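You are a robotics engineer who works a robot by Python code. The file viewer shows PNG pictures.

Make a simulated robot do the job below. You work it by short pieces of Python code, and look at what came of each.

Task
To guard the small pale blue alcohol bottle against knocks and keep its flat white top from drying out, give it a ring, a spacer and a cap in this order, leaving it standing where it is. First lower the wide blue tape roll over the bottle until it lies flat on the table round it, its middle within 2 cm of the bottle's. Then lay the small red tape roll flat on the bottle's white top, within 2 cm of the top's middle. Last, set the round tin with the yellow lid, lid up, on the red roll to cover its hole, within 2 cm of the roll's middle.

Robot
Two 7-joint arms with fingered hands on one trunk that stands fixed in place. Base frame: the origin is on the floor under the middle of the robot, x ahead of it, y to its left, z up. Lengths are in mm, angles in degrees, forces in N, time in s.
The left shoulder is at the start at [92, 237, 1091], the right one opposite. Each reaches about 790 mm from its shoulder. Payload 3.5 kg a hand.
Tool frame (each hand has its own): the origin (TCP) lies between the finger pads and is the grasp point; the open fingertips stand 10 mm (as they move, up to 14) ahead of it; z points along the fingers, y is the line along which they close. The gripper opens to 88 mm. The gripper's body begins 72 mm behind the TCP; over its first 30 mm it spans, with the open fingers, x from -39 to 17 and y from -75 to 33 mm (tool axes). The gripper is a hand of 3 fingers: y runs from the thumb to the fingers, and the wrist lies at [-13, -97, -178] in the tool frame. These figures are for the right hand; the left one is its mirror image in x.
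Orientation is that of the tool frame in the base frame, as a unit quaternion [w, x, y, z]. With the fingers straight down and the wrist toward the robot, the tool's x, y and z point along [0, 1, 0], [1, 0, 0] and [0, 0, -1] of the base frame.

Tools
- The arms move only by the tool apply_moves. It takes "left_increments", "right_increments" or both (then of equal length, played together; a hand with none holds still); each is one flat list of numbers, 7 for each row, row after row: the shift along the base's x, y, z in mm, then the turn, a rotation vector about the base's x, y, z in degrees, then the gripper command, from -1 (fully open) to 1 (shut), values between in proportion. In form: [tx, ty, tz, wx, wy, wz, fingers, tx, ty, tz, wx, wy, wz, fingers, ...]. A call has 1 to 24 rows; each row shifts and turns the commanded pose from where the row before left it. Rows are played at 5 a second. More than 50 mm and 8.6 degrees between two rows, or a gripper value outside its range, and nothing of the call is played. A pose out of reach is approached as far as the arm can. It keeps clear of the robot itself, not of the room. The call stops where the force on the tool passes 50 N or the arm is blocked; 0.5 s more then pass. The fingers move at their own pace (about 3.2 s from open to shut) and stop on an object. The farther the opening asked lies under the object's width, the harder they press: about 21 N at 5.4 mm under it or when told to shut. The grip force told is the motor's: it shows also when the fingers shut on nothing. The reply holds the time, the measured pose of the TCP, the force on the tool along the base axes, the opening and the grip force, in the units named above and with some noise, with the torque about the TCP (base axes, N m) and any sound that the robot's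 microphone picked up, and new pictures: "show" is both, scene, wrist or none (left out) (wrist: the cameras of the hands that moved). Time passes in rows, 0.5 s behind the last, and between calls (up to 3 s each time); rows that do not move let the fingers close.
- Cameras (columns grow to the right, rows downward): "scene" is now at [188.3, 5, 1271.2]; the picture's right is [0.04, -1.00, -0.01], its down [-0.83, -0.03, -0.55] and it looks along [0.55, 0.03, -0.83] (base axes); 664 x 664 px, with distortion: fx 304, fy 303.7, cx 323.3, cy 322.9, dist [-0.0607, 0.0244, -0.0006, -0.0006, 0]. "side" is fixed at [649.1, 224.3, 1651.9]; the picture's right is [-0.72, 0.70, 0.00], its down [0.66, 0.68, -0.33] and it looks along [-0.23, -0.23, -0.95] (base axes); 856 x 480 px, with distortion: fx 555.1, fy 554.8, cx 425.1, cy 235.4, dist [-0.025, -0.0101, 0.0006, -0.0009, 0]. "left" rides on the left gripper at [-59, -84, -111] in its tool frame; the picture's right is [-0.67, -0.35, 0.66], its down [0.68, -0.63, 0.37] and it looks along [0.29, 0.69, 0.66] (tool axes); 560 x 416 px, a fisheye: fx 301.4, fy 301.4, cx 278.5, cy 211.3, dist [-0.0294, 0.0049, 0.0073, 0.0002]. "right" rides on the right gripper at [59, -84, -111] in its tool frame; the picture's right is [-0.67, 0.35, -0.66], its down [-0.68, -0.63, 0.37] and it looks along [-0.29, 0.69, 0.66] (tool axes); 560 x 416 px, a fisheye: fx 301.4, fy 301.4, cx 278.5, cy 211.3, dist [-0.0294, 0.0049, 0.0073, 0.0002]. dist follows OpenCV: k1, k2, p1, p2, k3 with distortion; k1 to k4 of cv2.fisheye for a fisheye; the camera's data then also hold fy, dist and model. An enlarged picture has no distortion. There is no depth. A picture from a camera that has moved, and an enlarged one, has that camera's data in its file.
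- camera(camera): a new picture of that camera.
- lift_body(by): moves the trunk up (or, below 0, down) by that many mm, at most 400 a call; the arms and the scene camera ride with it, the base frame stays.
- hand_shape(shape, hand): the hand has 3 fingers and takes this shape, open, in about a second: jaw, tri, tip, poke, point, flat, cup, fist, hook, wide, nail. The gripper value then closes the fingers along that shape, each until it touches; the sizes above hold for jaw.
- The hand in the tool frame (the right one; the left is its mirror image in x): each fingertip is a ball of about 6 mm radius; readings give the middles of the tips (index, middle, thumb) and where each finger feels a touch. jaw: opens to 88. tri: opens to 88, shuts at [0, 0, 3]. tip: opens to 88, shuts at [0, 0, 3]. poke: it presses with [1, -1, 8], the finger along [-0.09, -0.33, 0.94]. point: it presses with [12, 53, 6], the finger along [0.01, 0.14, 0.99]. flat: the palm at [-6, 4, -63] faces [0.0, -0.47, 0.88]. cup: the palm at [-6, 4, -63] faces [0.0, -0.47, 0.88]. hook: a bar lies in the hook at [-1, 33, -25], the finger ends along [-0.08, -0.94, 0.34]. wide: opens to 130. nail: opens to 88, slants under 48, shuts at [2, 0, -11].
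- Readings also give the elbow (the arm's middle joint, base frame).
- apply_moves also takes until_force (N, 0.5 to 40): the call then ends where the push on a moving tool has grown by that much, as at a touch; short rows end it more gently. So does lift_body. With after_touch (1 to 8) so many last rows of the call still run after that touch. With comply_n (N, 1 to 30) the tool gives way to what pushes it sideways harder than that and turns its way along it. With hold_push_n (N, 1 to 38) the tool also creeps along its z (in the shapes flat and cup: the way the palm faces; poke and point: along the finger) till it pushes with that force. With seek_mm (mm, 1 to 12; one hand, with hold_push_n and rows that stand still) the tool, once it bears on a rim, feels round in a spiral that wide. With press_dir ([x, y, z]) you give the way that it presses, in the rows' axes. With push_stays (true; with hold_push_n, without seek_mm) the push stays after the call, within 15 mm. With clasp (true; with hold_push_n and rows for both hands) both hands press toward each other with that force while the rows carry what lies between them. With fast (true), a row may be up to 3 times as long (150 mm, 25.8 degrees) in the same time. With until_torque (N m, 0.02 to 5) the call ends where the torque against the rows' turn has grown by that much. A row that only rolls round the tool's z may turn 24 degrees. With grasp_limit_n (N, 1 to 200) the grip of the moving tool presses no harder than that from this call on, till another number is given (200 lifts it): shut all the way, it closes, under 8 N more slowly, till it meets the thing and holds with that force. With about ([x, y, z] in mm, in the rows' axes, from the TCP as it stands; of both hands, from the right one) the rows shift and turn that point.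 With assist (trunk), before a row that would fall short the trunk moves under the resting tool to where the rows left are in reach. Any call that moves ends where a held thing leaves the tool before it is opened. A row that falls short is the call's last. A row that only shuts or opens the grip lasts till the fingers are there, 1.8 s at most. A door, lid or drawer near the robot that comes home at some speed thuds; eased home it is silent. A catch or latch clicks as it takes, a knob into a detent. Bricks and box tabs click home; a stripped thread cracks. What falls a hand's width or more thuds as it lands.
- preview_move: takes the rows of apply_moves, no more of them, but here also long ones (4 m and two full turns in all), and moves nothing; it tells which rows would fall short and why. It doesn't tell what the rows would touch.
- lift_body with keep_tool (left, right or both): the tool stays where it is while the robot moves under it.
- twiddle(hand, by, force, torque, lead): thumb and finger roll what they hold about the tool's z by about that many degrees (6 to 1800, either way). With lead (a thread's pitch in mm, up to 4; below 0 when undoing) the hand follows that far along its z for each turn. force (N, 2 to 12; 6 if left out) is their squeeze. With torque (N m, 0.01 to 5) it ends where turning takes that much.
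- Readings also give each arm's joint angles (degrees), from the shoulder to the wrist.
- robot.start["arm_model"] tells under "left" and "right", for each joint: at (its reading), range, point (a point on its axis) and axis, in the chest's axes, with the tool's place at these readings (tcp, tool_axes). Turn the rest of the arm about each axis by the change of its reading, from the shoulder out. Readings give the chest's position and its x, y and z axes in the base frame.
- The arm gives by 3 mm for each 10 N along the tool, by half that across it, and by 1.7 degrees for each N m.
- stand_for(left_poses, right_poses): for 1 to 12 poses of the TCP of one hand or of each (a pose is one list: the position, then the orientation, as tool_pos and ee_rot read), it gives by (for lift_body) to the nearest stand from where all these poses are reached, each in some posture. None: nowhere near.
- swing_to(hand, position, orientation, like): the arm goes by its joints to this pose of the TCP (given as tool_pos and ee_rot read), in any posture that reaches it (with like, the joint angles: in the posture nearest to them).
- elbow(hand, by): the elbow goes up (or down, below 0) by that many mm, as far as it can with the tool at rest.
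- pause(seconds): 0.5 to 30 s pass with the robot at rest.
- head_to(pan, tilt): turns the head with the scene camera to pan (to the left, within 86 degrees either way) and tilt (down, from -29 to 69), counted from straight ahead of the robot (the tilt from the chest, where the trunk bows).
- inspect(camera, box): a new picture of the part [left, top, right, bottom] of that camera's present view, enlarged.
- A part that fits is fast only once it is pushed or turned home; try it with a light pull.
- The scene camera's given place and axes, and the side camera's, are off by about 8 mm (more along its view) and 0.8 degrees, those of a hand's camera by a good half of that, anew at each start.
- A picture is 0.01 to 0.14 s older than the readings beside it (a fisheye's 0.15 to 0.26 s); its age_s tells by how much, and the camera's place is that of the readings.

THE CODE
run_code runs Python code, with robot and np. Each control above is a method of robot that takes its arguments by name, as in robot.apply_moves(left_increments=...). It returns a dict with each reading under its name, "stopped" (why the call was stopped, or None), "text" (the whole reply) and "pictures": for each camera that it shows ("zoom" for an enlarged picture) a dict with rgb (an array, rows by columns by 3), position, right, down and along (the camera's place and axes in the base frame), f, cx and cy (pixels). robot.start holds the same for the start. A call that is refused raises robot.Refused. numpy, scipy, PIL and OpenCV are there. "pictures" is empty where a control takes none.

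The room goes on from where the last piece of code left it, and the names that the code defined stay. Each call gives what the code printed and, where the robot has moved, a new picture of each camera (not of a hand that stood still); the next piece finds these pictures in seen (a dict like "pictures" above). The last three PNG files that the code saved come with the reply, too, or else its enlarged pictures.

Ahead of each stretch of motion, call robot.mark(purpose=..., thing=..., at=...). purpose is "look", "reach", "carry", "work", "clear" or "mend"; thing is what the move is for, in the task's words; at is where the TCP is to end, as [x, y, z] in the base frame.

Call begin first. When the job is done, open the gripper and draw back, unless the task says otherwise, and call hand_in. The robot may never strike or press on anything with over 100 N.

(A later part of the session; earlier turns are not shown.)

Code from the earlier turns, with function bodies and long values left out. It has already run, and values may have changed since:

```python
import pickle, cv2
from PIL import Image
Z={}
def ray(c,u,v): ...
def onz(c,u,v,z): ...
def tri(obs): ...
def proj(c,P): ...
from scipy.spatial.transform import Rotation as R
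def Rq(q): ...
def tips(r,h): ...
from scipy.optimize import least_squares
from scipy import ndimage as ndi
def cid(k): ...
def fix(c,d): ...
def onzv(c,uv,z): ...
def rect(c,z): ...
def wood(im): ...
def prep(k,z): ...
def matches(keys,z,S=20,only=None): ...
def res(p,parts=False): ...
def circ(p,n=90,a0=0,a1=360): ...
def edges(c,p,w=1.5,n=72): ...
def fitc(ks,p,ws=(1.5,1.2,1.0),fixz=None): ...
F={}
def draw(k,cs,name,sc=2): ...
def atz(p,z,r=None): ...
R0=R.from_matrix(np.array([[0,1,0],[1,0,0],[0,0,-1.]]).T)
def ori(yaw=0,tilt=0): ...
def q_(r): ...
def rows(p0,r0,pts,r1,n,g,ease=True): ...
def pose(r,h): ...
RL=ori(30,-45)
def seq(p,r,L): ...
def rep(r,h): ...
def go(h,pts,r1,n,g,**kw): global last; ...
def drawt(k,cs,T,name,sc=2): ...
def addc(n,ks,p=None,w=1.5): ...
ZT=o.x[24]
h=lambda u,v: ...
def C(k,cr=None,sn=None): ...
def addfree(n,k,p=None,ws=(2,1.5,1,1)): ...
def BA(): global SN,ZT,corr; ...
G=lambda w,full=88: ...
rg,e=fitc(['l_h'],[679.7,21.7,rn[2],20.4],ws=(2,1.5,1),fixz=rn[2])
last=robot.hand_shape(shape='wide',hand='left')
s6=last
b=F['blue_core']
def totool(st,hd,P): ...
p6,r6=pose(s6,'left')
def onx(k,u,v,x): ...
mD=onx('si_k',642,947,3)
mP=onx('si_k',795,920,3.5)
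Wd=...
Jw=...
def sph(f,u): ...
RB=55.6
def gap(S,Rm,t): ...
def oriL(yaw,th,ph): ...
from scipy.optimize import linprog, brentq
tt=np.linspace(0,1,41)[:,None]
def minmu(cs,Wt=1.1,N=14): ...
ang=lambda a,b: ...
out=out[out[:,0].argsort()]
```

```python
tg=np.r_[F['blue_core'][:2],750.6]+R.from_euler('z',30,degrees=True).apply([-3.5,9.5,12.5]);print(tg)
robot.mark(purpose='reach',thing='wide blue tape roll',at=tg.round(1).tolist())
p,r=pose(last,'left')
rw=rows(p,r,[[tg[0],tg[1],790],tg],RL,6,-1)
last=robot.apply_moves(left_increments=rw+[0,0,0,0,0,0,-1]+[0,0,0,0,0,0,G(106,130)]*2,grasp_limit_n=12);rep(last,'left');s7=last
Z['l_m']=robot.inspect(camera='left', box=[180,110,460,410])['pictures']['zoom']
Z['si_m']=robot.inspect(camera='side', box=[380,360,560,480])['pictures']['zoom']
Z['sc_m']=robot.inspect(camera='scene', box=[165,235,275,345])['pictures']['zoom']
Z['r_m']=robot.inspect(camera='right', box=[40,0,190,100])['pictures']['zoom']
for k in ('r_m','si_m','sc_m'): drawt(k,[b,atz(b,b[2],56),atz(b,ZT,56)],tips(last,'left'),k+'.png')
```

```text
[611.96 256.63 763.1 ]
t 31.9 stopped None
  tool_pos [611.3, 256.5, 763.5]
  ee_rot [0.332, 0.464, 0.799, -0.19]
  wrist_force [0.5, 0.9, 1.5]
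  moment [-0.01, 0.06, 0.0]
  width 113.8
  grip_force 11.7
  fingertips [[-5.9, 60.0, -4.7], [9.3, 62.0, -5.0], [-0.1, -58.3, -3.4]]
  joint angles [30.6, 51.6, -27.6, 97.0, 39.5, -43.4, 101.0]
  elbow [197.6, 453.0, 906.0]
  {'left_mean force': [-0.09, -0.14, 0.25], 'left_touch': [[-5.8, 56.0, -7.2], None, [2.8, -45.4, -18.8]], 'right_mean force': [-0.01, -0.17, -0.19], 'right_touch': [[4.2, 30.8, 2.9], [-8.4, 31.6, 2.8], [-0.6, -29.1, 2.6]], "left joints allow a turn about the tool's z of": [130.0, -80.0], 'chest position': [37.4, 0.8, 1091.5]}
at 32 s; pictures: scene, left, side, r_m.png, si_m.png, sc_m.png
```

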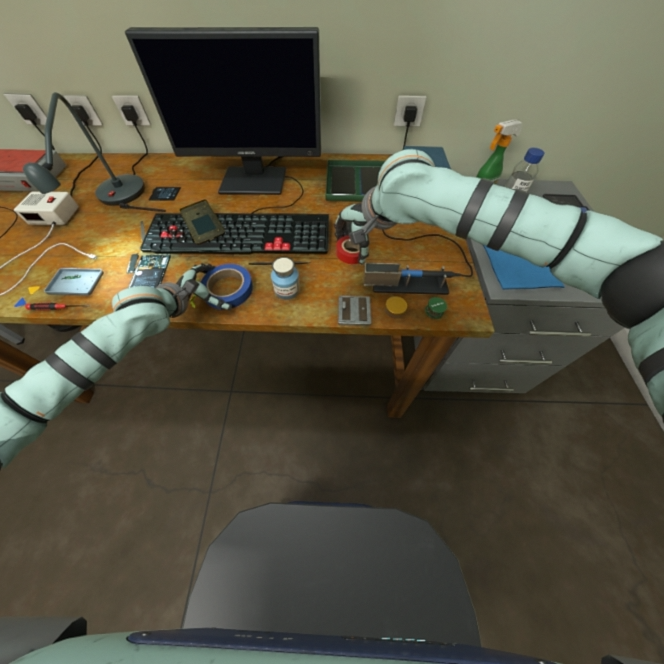

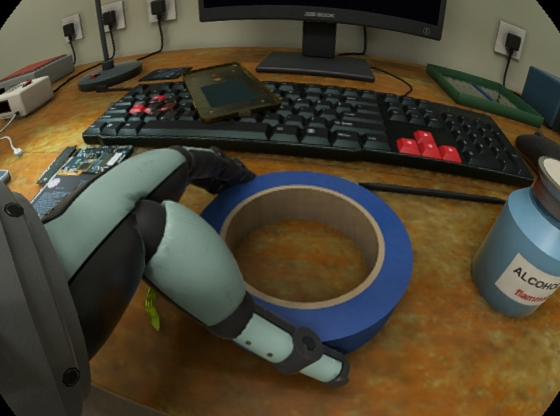

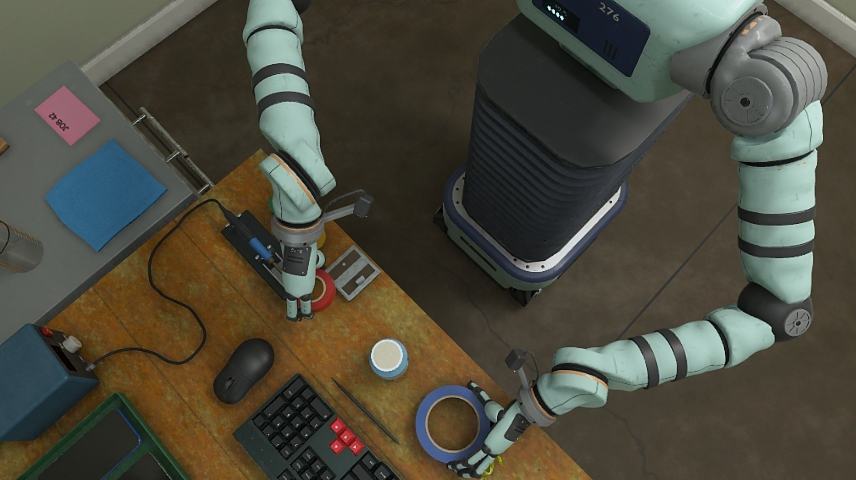

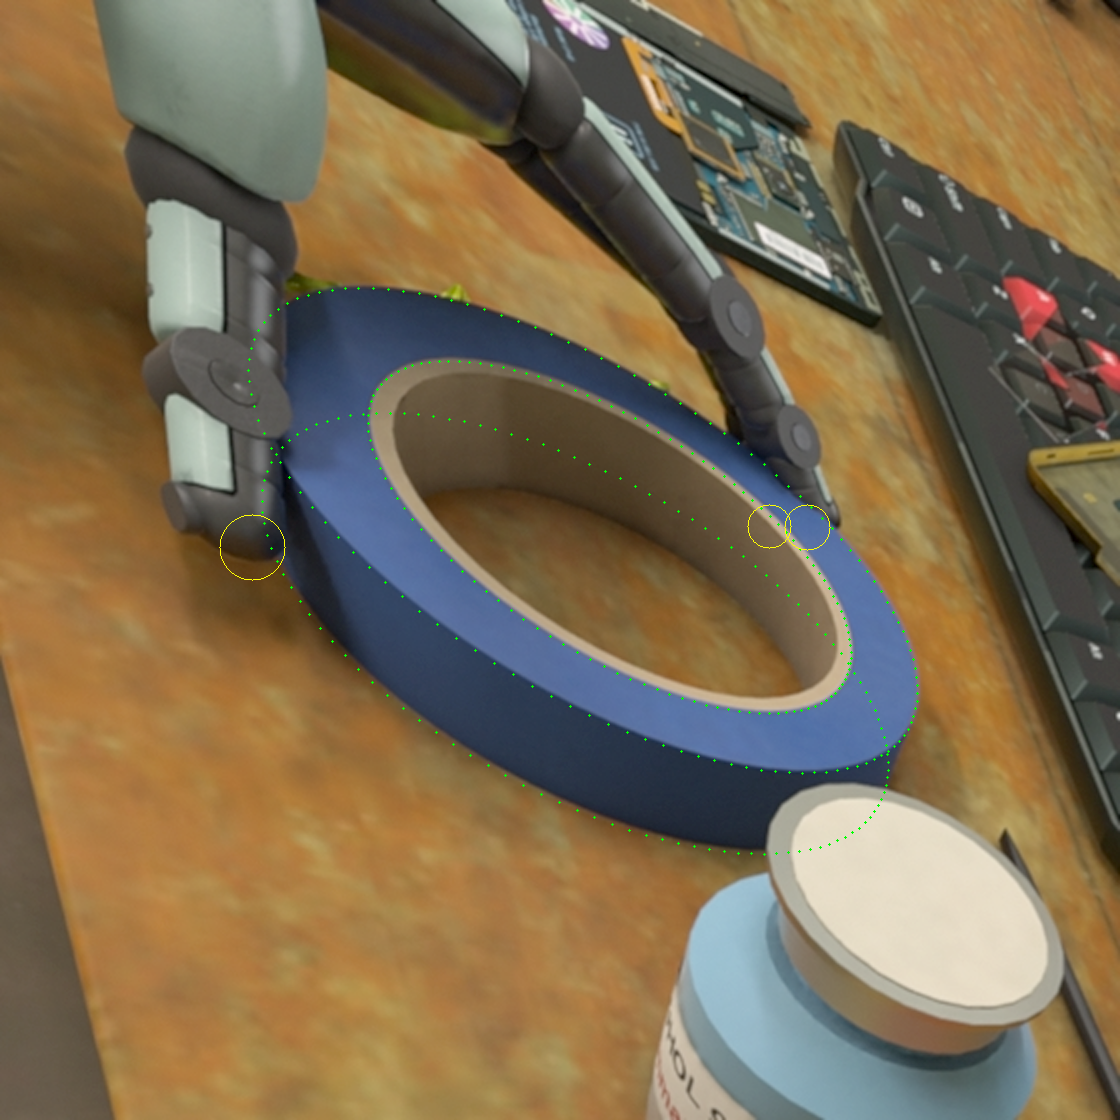

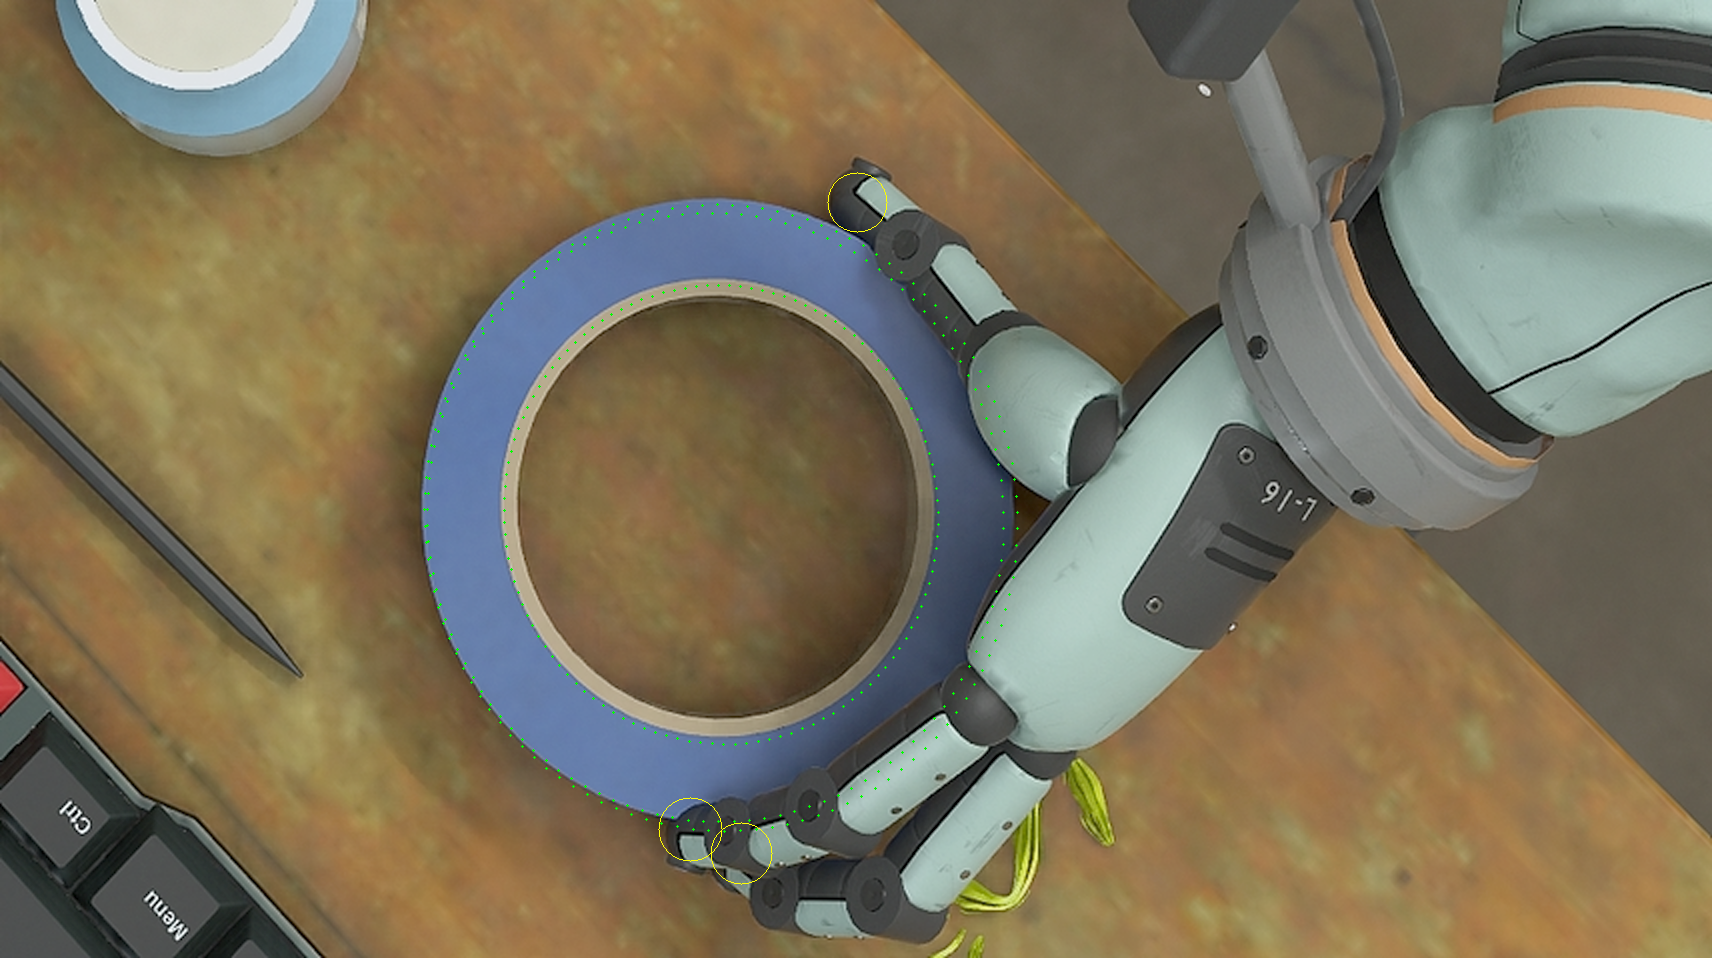

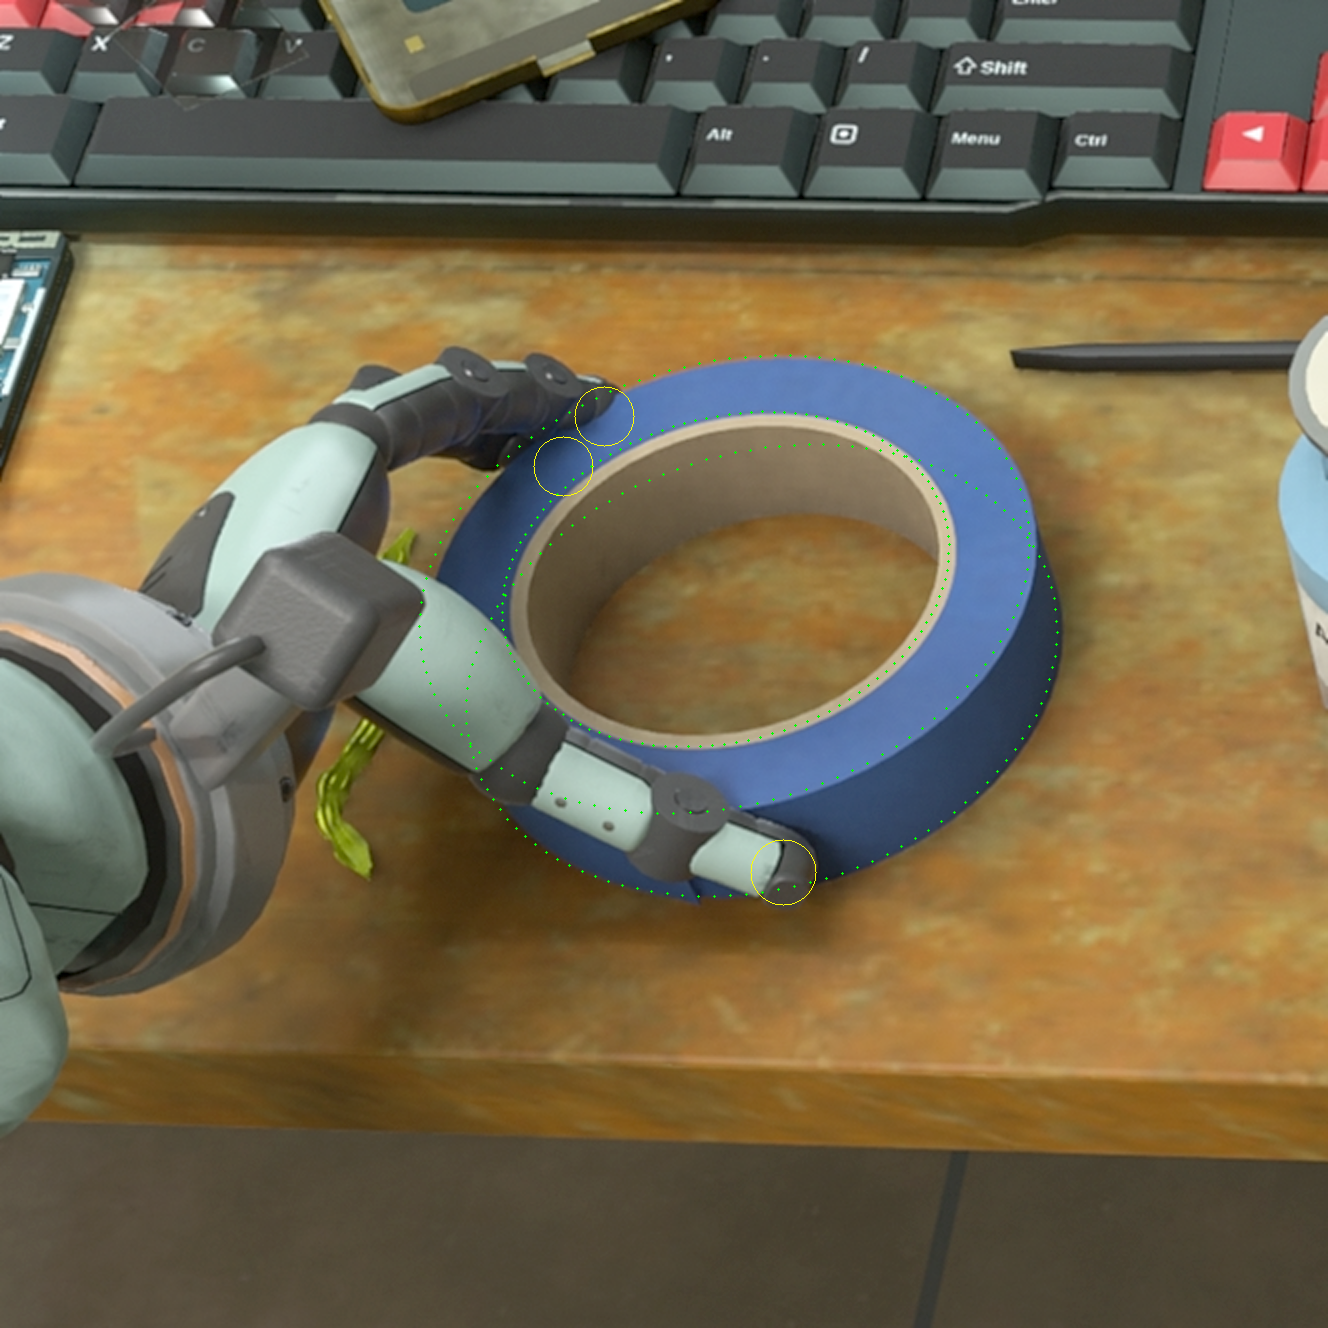

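```python
def circ3(p,n=120):
    t=np.linspace(0,2*np.pi,n,endpoint=False);Q=R.from_rotvec(np.radians([p[4],p[5],0]))
    return p[:3]+Q.apply(np.stack([p[3]*np.cos(t),p[3]*np.sin(t),0*t],1))
def core_edge(c,col):
    im=cv2.GaussianBlur(c['rgb'],(0,0),0.7);hs=cv2.cvtColor(im,cv2.COLOR_RGB2HSV).astype(int);f=im.astype(float)
    if col=='blue': m=(hs[...,0]>104)&(hs[...,0]<122)&(hs[...,1]>80)&(hs[...,2]>50)
    else: m=((hs[...,0]>170)|(hs[...,0]<4))&(hs[...,1]>110)&(hs[...,2]>60)
    tan=(hs[...,0]>=8)&(hs[...,0]<=25)&(hs[...,1]>30)&(hs[...,1]<115)&(hs[...,2]>70)
    e=m&~ndi.binary_erosion(m)&ndi.binary_dilation(tan,iterations=3)
    v,u=np.nonzero(e);return np.stack([u,v],1).astype(float)
def fit3(ks,p0,col,rad):
    cs=[C(k) for k in ks];E=[core_edge(c,col) for c in cs]
    def f1(q,c,e):
        n=R.from_rotvec(np.radians([q[3],q[4],0])).apply([0,0,1.])
        d=((e[:,0]-c['cx'])/c['f'])[:,None]*c['right']+((e[:,1]-c['cy'])/c['f'])[:,None]*c['down']+c['along']
        P=c['position']+d*(((q[:3]-c['position'])@n)/(d@n))[:,None];return np.linalg.norm(P-q[:3],axis=1)-q[5]
    q=np.r_[p0[:3],0,0,rad]
    for loss,fs in (('soft_l1',1),('cauchy',.4)):
        o=least_squares(lambda q:np.concatenate([f1(q,c,e) for c,e in zip(cs,E)]+[np.full(100,q[5]-rad)]),q,loss=loss,f_scale=fs);q=o.x
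    print('fit',q,[(len(e),round(float(np.median(abs(f1(q,c,e)))),2)) for c,e in zip(cs,E) if len(e)])
    return np.r_[q[:3],q[5],q[3:5]]
b7=fit3(['r_m','si_m','sc_m','l_m'],b,'blue',41.2)
robot.mark(purpose='carry',thing='wide blue tape roll',at=[613,122,763])
p,r=pose(last,'left')
go('left',[p+[0,0,18]],r,4,G(104,130));s8=last
Z['l_n']=robot.inspect(camera='left', box=[180,110,460,410])['pictures']['zoom']
Z['si_n']=robot.inspect(camera='side', box=[380,360,560,480])['pictures']['zoom']
Z['sc_n']=robot.inspect(camera='scene', box=[165,235,275,345])['pictures']['zoom']
Z['r_n']=robot.inspect(camera='right', box=[40,0,190,100])['pictures']['zoom']
b8=fit3(['r_n','si_n','sc_n','l_n'],b7[:3]+[0,0,18],'blue',41.2)
```

```text
fit [619.26 248.82 778.53   0.4   -0.39  41.31] [(624, 0.26), (795, 0.11), (778, 1.55), (816, 2.49)]
t 33.2 stopped None
  tool_pos [611.4, 257.1, 780.7]
  ee_rot [0.332, 0.464, 0.799, -0.19]
  wrist_force [-0.7, -1.1, -0.4]
  moment [0.02, 0.02, -0.05]
  width 105.6
  grip_force 8.7
  fingertips [[-4.0, 56.5, -3.4], [9.8, 56.4, -1.6], [0.1, -57.2, -2.6]]
  joint angles [31.2, 53.0, -26.9, 99.2, 41.6, -45.9, 102.0]
  elbow [202.5, 455.4, 914.1]
  {'left_touch': [[-5.0, 53.0, -3.5], [8.6, 50.4, -1.4], [-1.0, -52.0, -4.0]], 'right_touch': [[4.2, 31.6, 3.0], [-8.5, 31.0, 2.9], [-0.9, -29.0, 2.4]], "left joints allow a turn about the tool's z of": [140.0, -70.0], 'chest position': [38.5, 1.5, 1091.3]}
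fit [617.54 246.28 790.46   4.51   3.06  41.48] [(692, 0.48), (880, 0.24), (714, 0.3), (802, 1.21)]
at 33 s; pictures: scene, left, side, 069_zoom.png, 070_zoom.png, 071_zoom.png
```

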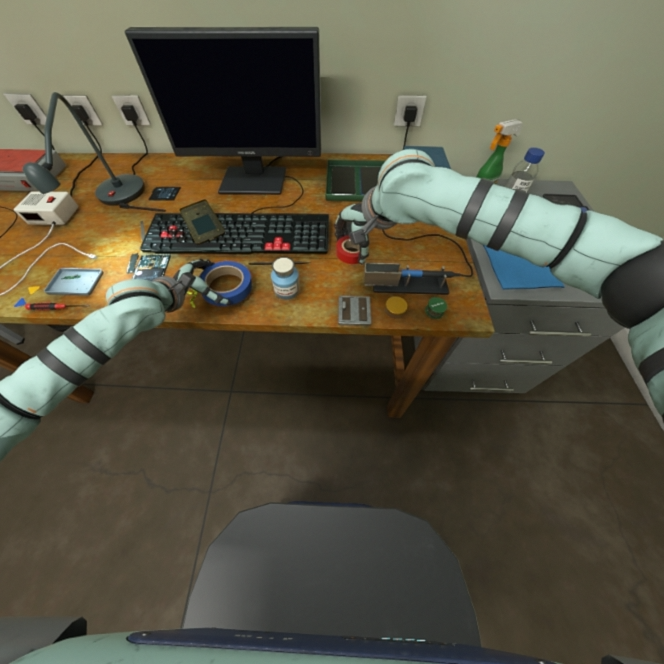

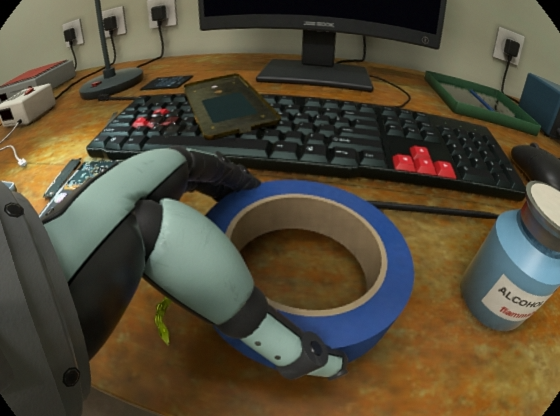

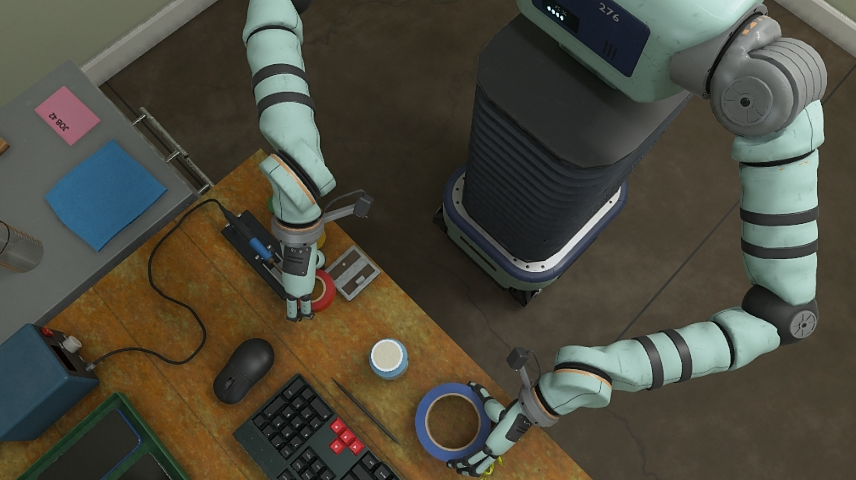

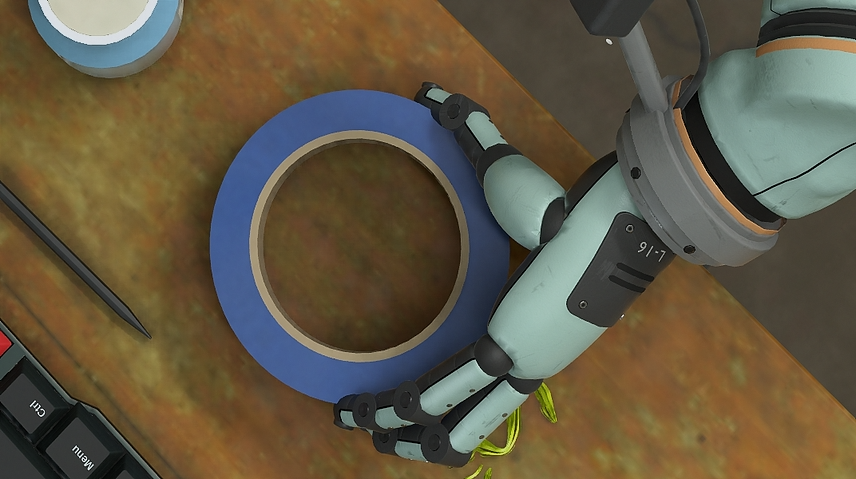

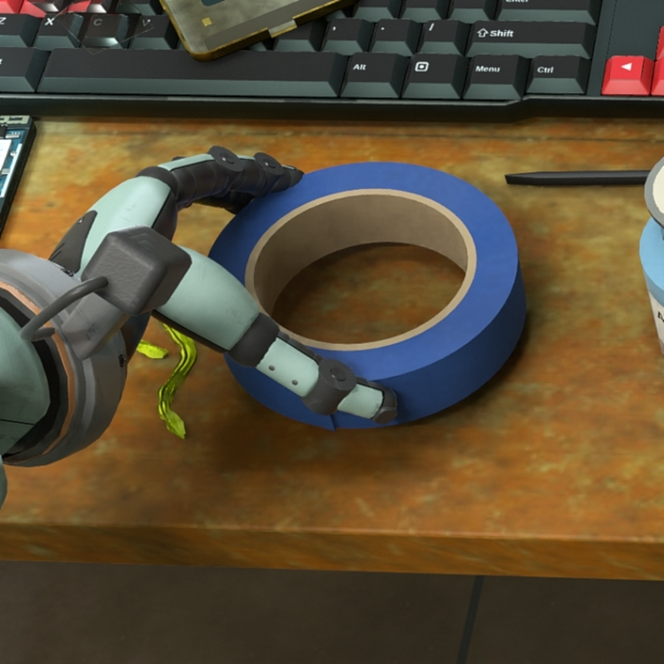

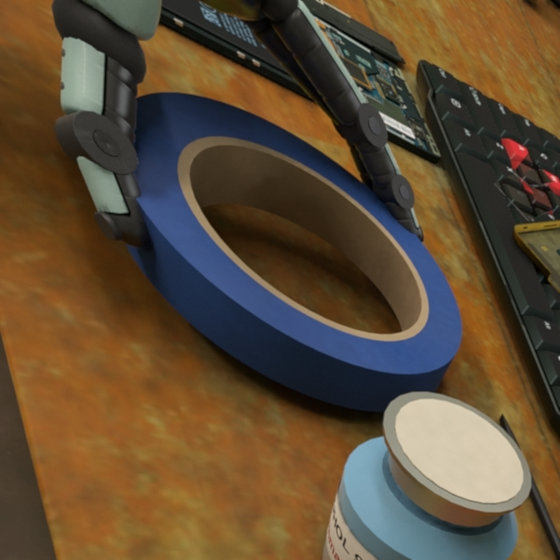

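```python
def edges3(c,p,w=1.2,n=120,col='blue'):
    im=cv2.GaussianBlur(c['rgb'].astype(np.float32),(0,0),0.8);dr=np.linspace(-w,w,31)
    UV=np.stack([proj(c,circ3(p+[0,0,0,d,0,0],n)) for d in dr]).astype(np.float32)
    S=cv2.remap(im,UV[...,0],UV[...,1],cv2.INTER_LINEAR)
    g=np.linalg.norm(np.gradient(ndi.gaussian_filter1d(S,1.5,axis=0),axis=0),axis=2);i=g.argmax(0)
    o_,i_=S[-1],S[0]
    ok=(i>0)&(i<30)&(i_[:,0]>i_[:,2]*1.1)&(i_[:,1]>.65*i_[:,0])
    ok&=(o_[:,2]>1.25*o_[:,0]) if col=='blue' else (o_[:,0]>1.6*o_[:,1])
    return UV[i,np.arange(n)][ok]
def ref3(ks,p,col,rad,ws=(2.2,1.5,1.2),lev=0):
    p=np.array(p,float);p[3]=rad;cs=[C(k) for k in ks]
    def f1(q,c,e):
        n=R.from_rotvec(np.radians([q[3],q[4],0])).apply([0,0,1.])
        d=((e[:,0]-c['cx'])/c['f'])[:,None]*c['right']+((e[:,1]-c['cy'])/c['f'])[:,None]*c['down']+c['along']
        P=c['position']+d*(((q[:3]-c['position'])@n)/(d@n))[:,None];return np.linalg.norm(P-q[:3],axis=1)-rad
    for w in ws:
        E=[edges3(c,p,w,col=col) for c in cs]
        q=least_squares(lambda q:np.concatenate([f1(q,c,e) for c,e in zip(cs,E)]+[lev*q[3:]]),np.r_[p[:3],p[4:]],loss='soft_l1',f_scale=.2).x;p=np.r_[q[:3],rad,q[3:]]
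    print('ref',p,[(len(e),round(float(np.median(abs(f1(q,c,e)))),2)) for c,e in zip(cs,E) if len(e)]);return p
Z['l_o']=robot.inspect(camera='left', box=[180,110,460,410])['pictures']['zoom']
Z['si_o']=robot.inspect(camera='side', box=[380,360,560,480])['pictures']['zoom']
Z['sc_o']=robot.inspect(camera='scene', box=[165,235,275,345])['pictures']['zoom']
b7=ref3(['si_m','sc_m'],b7-[0,0,1.5,0,0,0],'blue',41.03)
b8=ref3(['si_n','sc_n'],b8,'blue',41.03)
b9=ref3(['si_o','sc_o'],b8,'blue',41.03)
ref3(['l_n'],b8,'blue',41.03);ref3(['l_o'],b8,'blue',41.03)
p,r=pose(last,'left');Q=R.from_rotvec(np.radians([b9[4],b9[5],0]))
for t in last['left_touch']:
    v=Q.inv().apply(p+r.apply(t)-b9[:3]);print(v,np.hypot(*v[:2]),np.degrees(np.arctan2(v[1],v[0])))
Image.fromarray(np.hstack([Z['l_n']['rgb'],Z['l_o']['rgb'],np.clip(128+2*(Z['l_o']['rgb'].astype(int)-Z['l_n']['rgb']),0,255).astype(np.uint8)])).save('a.png')
```

```text
ref [619.31 248.77 776.8   41.03  -0.12  -0.02] [(120, 0.08), (108, 0.07)]
ref [617.74 246.46 790.27  41.03   3.97   2.95] [(120, 0.07), (99, 0.07)]
ref [617.73 246.45 790.28  41.03   3.97   2.96] [(120, 0.07), (99, 0.06)]
ref [618.53 245.3  789.02  41.03   4.54   2.93] [(95, 0.02)]
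ref [618.54 245.31 789.01  41.03   4.52   2.92] [(95, 0.05)]
[40.34 35.82 -3.74] 53.94600350590435 41.60562167499506
[ 34.67  40.82 -15.53] 53.55497768951417 49.65570527922836
[-52.15 -13.87  -8.03] 53.961813387706904 -165.10448757437487
at 33 s; pictures: a.png
```

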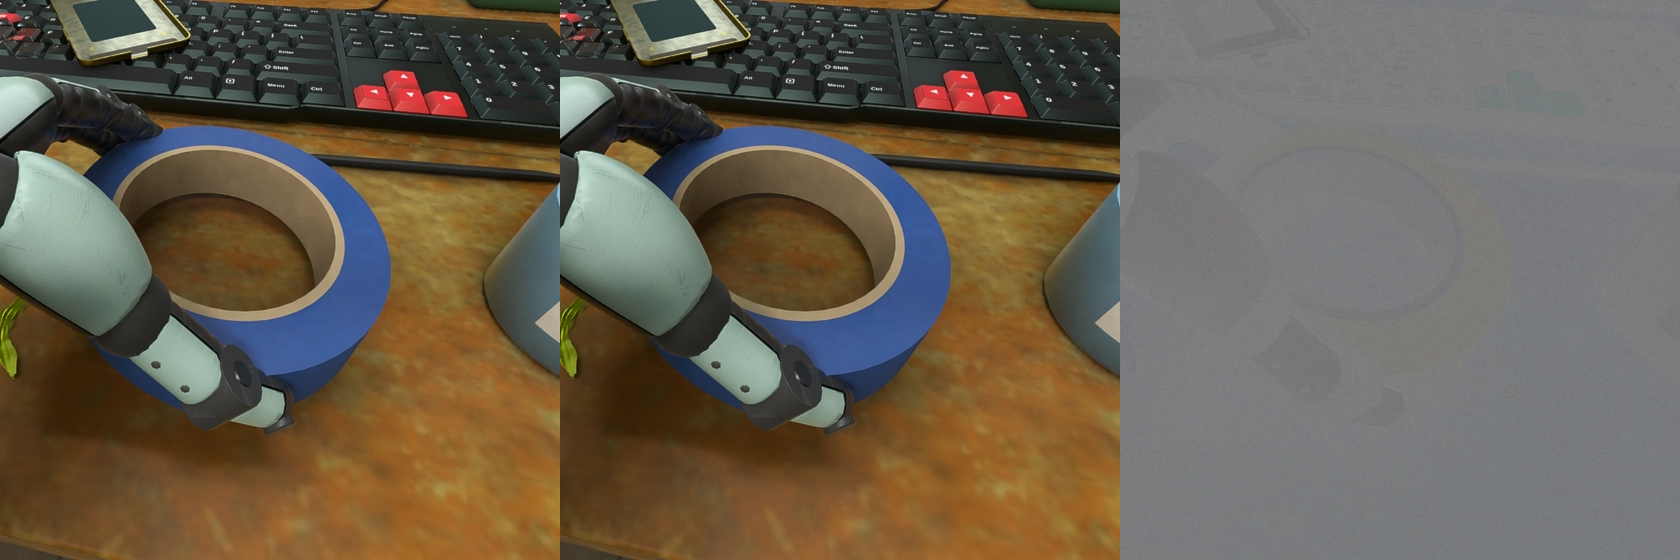

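```python
p,r=pose(last,'left')
Q=R.from_rotvec(np.radians([4.1,2.95,0]));RL2=Q.inv()*r
offB=Q.inv().apply(b9[:3]-p);print(offB)
top=F['top']
tg=np.r_[top[:2],top[2]+25+10]-offB;print(tg)
pts=[[p[0],p[1],880],[p[0],p[1],880],[tg[0],tg[1]+10,875],tg]
rw=np.array(rows(p,r,pts,RL2,14,G(104,130))).reshape(-1,7);X=p+np.cumsum(rw[:,:3],0)+offB
cl=[(round(np.hypot(*(x[:2]-top[:2]))-56-28),round(x[2]-25-top[2])) for x in X];print(cl)
assert all(a>15 or b_>=9.5 for a,b_ in cl)
robot.mark(purpose='carry',thing='wide blue tape roll',at=(np.r_[top[:2],776.9]-offB).round(1).tolist())
go('left',pts,RL2,14,G(104,130));s9=last
Z['l_p']=robot.inspect(camera='left', box=[180,110,460,410])['pictures']['zoom']
Z['si_p']=robot.inspect(camera='side', box=[310,300,490,420])['pictures']['zoom']
Z['sc_p']=robot.inspect(camera='scene', box=[225,205,335,315])['pictures']['zoom']
b10=ref3(['si_p','sc_p'],np.r_[tg+offB,41,0,0],'blue',41.03,ws=(3,2.5,2,1.5,1.2));print(b10[:3]-top[:3])
```

```text
[ 5.81 -9.92 10.63]
[615.68 123.43 856.19]
[(50, -60), (50, -50), (50, -37), (49, -21), (45, -3), (35, 14), (17, 24), (-4, 26), (-25, 26), (-43, 24), (-59, 21), (-71, 18), (-80, 14), (-84, 10)]
t 34.7 stopped stopped in row 6 (left hand): the held thing left the tool; the commanded pose is now the measured one
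  tool_pos [611.2, 246.7, 854.1]
  ee_rot [0.344, 0.461, 0.794, -0.196]
  wrist_force [0.1, -0.1, -0.8]
  moment [0.03, 0.01, 0.0]
  width 103.4
  grip_force 0.0
  fingertips [[-4.8, 56.9, -2.2], [10.5, 57.9, -0.7], [0.1, -57.5, -3.3]]
  joint angles [34.8, 57.4, -23.5, 107.1, 49.4, -55.8, 107.4]
  elbow [211.5, 470.8, 938.6]
  {'right_touch': [[4.1, 31.3, 2.7], [-7.8, 31.6, 2.8], [-1.4, -28.2, 1.4]], "left joints allow a turn about the tool's z of": [350.0, -60.0], 'chest position': [38.3, 1.2, 1091.3], 'stopped in row 6 (left hand)': 'the held thing left the tool; the commanded pose is now the measured one'}
ref [621.49 113.5  866.82  41.03   0.     0.  ] []
[ 0.  0. 35.]
at 35 s; pictures: scene, left, side, 077_zoom.png, 078_zoom.png, 079_zoom.png
```

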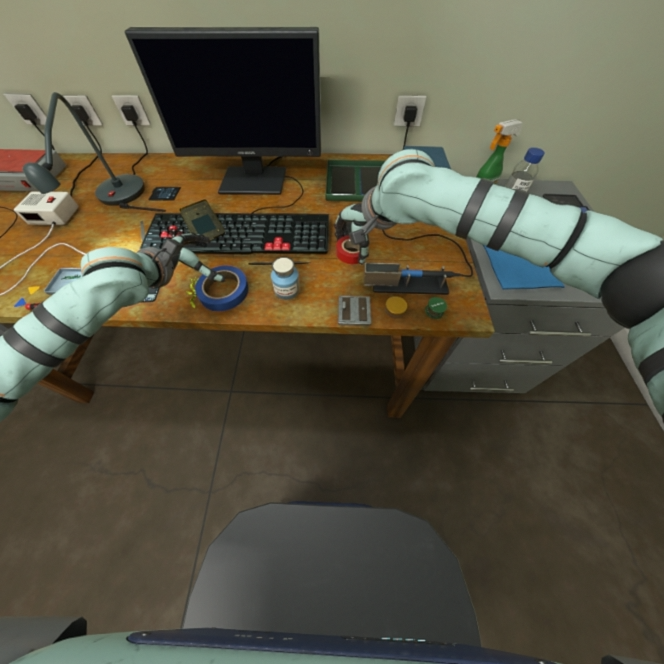

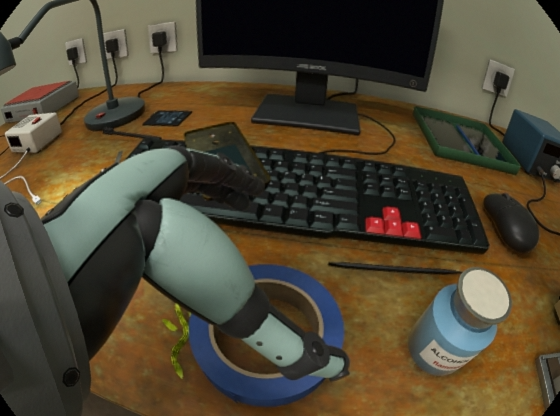

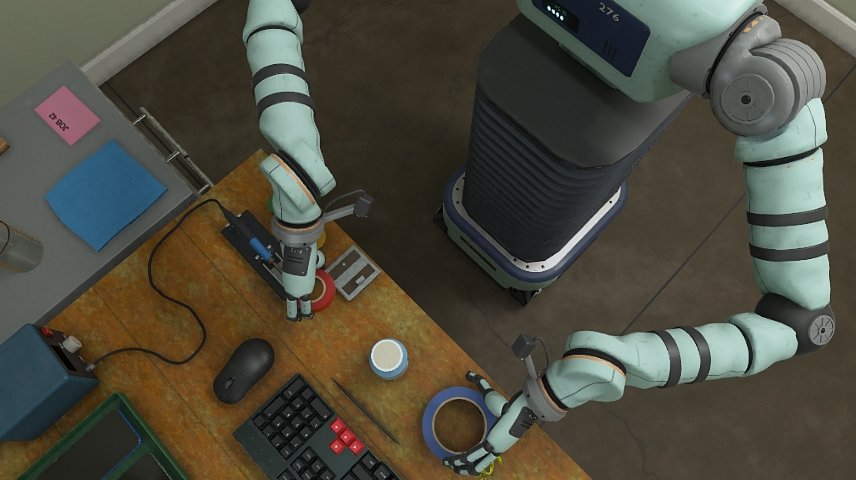

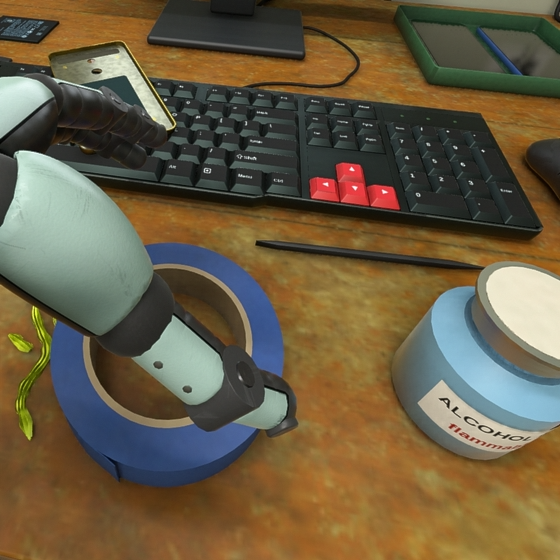

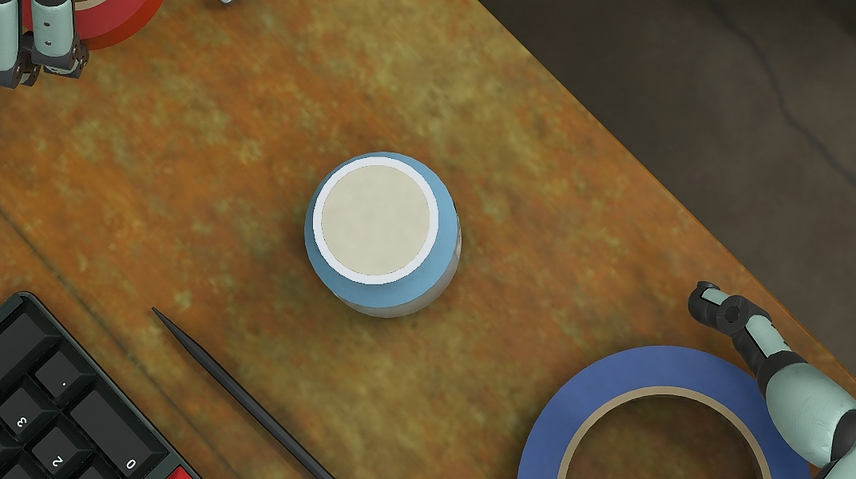

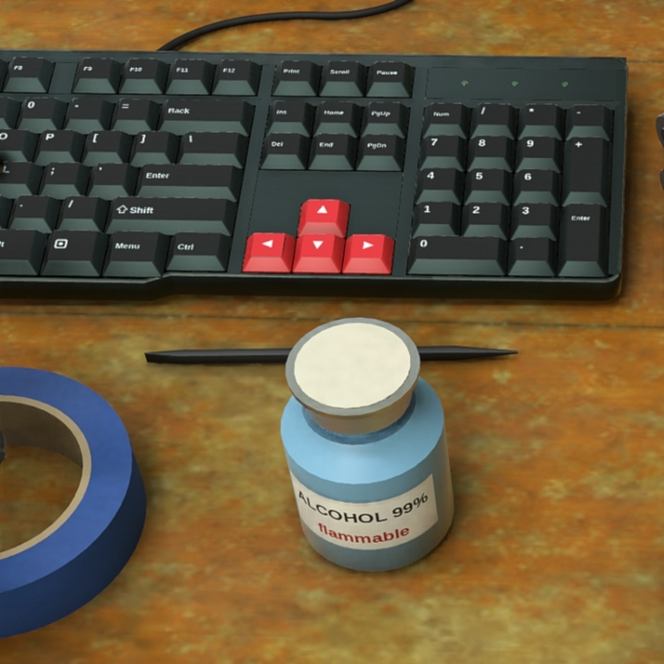

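```python
print(s9['text'])
Z['si_q']=robot.inspect(camera='side', box=[380,360,560,480])['pictures']['zoom']
Z['sc_q']=robot.inspect(camera='scene', box=[160,220,270,330])['pictures']['zoom']
Z['r_q']=robot.inspect(camera='right', box=[170,150,380,360])['pictures']['zoom']
q=onz(seen['side']|{k:C('si_q')[k] for k in ('position','right','down','along')},459,425,b[2]);print(q)
b11=ref3(['si_q','sc_q'],np.r_[q,41,0,0],'blue',41.03,ws=(2.5,2,1.5,1.2))
print(fitc(['si_p','sc_p'],F['top']))
# creep of the red roll in the hand
for k in ('r_i','r_q'):
    Z['r_tmp']=dict(Z['r_h'],rgb=Z[k]['rgb']);ref3(['r_tmp'],np.r_[rg[:3],20.4,0,0],'red',20.4)
ref3(['r_h'],np.r_[rg[:3],20.4,0,0],'red',20.4)
P,e=tri([(C('l_p'),243,381),(C('si_p'),733,313)]);print('IP now',totool(s9,'left',P),e)
for n,ob in dict(thIP=[('si_m',905,245),('sc_m',692,800)],ixDIP=[('si_m',728,825),('sc_m',550,373)],ixPIP=[('si_m',810,805),('sc_m',475,372)]).items():
    P,e=tri([(C(k),*h(u,v)) for k,u,v in ob]);print(n,totool(s7,'left',P),e)
for k in ('si_q','sc_q'): drawt(k,[circ3(b11)],tips(last,'left'),k+'.png')
```

```text
time: 34.7
left_tool_pos: [611.2, 246.7, 854.1]
left_ee_rot: [0.344, 0.461, 0.794, -0.196]
left_wrist_force: [0.1, -0.1, -0.8]
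left_moment: [0.03, 0.01, 0.0]
left_width: 103.4
left_grip_force: 0.0
left_shape: wide
left_fingertips: [[-4.8, 56.9, -2.2], [10.5, 57.9, -0.7], [0.1, -57.5, -3.3]]
left_joint angles: [34.8, 57.4, -23.5, 107.1, 49.4, -55.8, 107.4]
left_elbow: [211.5, 470.8, 938.6]
right_tool_pos: [633.8, -24.0, 868.7]
right_ee_rot: [-0.004, 0.482, 0.876, -0.002]
right_wrist_force: [0.0, -0.3, -0.4]
right_moment: [0.07, -0.01, -0.02]
right_width: 55.5
right_grip_force: 1.9
right_shape: jaw
right_fingertips: [[5.8, 36.4, 2.8], [-9.3, 35.6, 2.7], [0.0, -34.3, 1.9]]
right_touch: [[4.1, 31.3, 2.7], [-7.8, 31.6, 2.8], [-1.4, -28.2, 1.4]]
right_joint angles: [87.2, 38.9, -68.2, 80.9, 82.0, -66.7, 51.0]
right_elbow: [380.6, -317.5, 1056.3]
left joints allow a turn about the tool's z of: [350.0, -60.0]
trunk travel left (down, up): [-172.0, 283.0]
chest position: [38.3, 1.2, 1091.3]
chest axes: [[0.9769, -0.0001, -0.2138], [0.0, 1.0, -0.0006], [0.2138, 0.0006, 0.9769]]
head pan, tilt: [2.6, 44.1]
stopped in row 6 (left hand): the held thing left the tool; the commanded pose is now the measured one
[614.19 256.99 776.88]
ref [613.92 257.49 776.72  41.03  -0.09   0.02] [(99, 0.08), (109, 0.08)]
(array([621.43, 113.49, 831.67,  22.95]), 0.06)
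ref [679.64  22.62 769.44  20.4    1.77   0.64] [(80, 0.01)]
ref [679.79  22.4  769.85  20.4    2.1    1.24] [(80, 0.0)]
ref [680.19  22.75 769.55  20.4    0.19  -0.08] [(81, 0.01)]
IP now [ -6.71 -55.65 -21.35] [0.2, 0.2]
thIP [ -6.93 -51.51 -23.51] [0.2, 0.2]
ixDIP [-14.48  56.61 -21.36] [0.2, 0.2]
ixPIP [-15.13  48.85 -39.43] [0.1, 0.1]
at 35 s; pictures: si_q.png, sc_q.png
```

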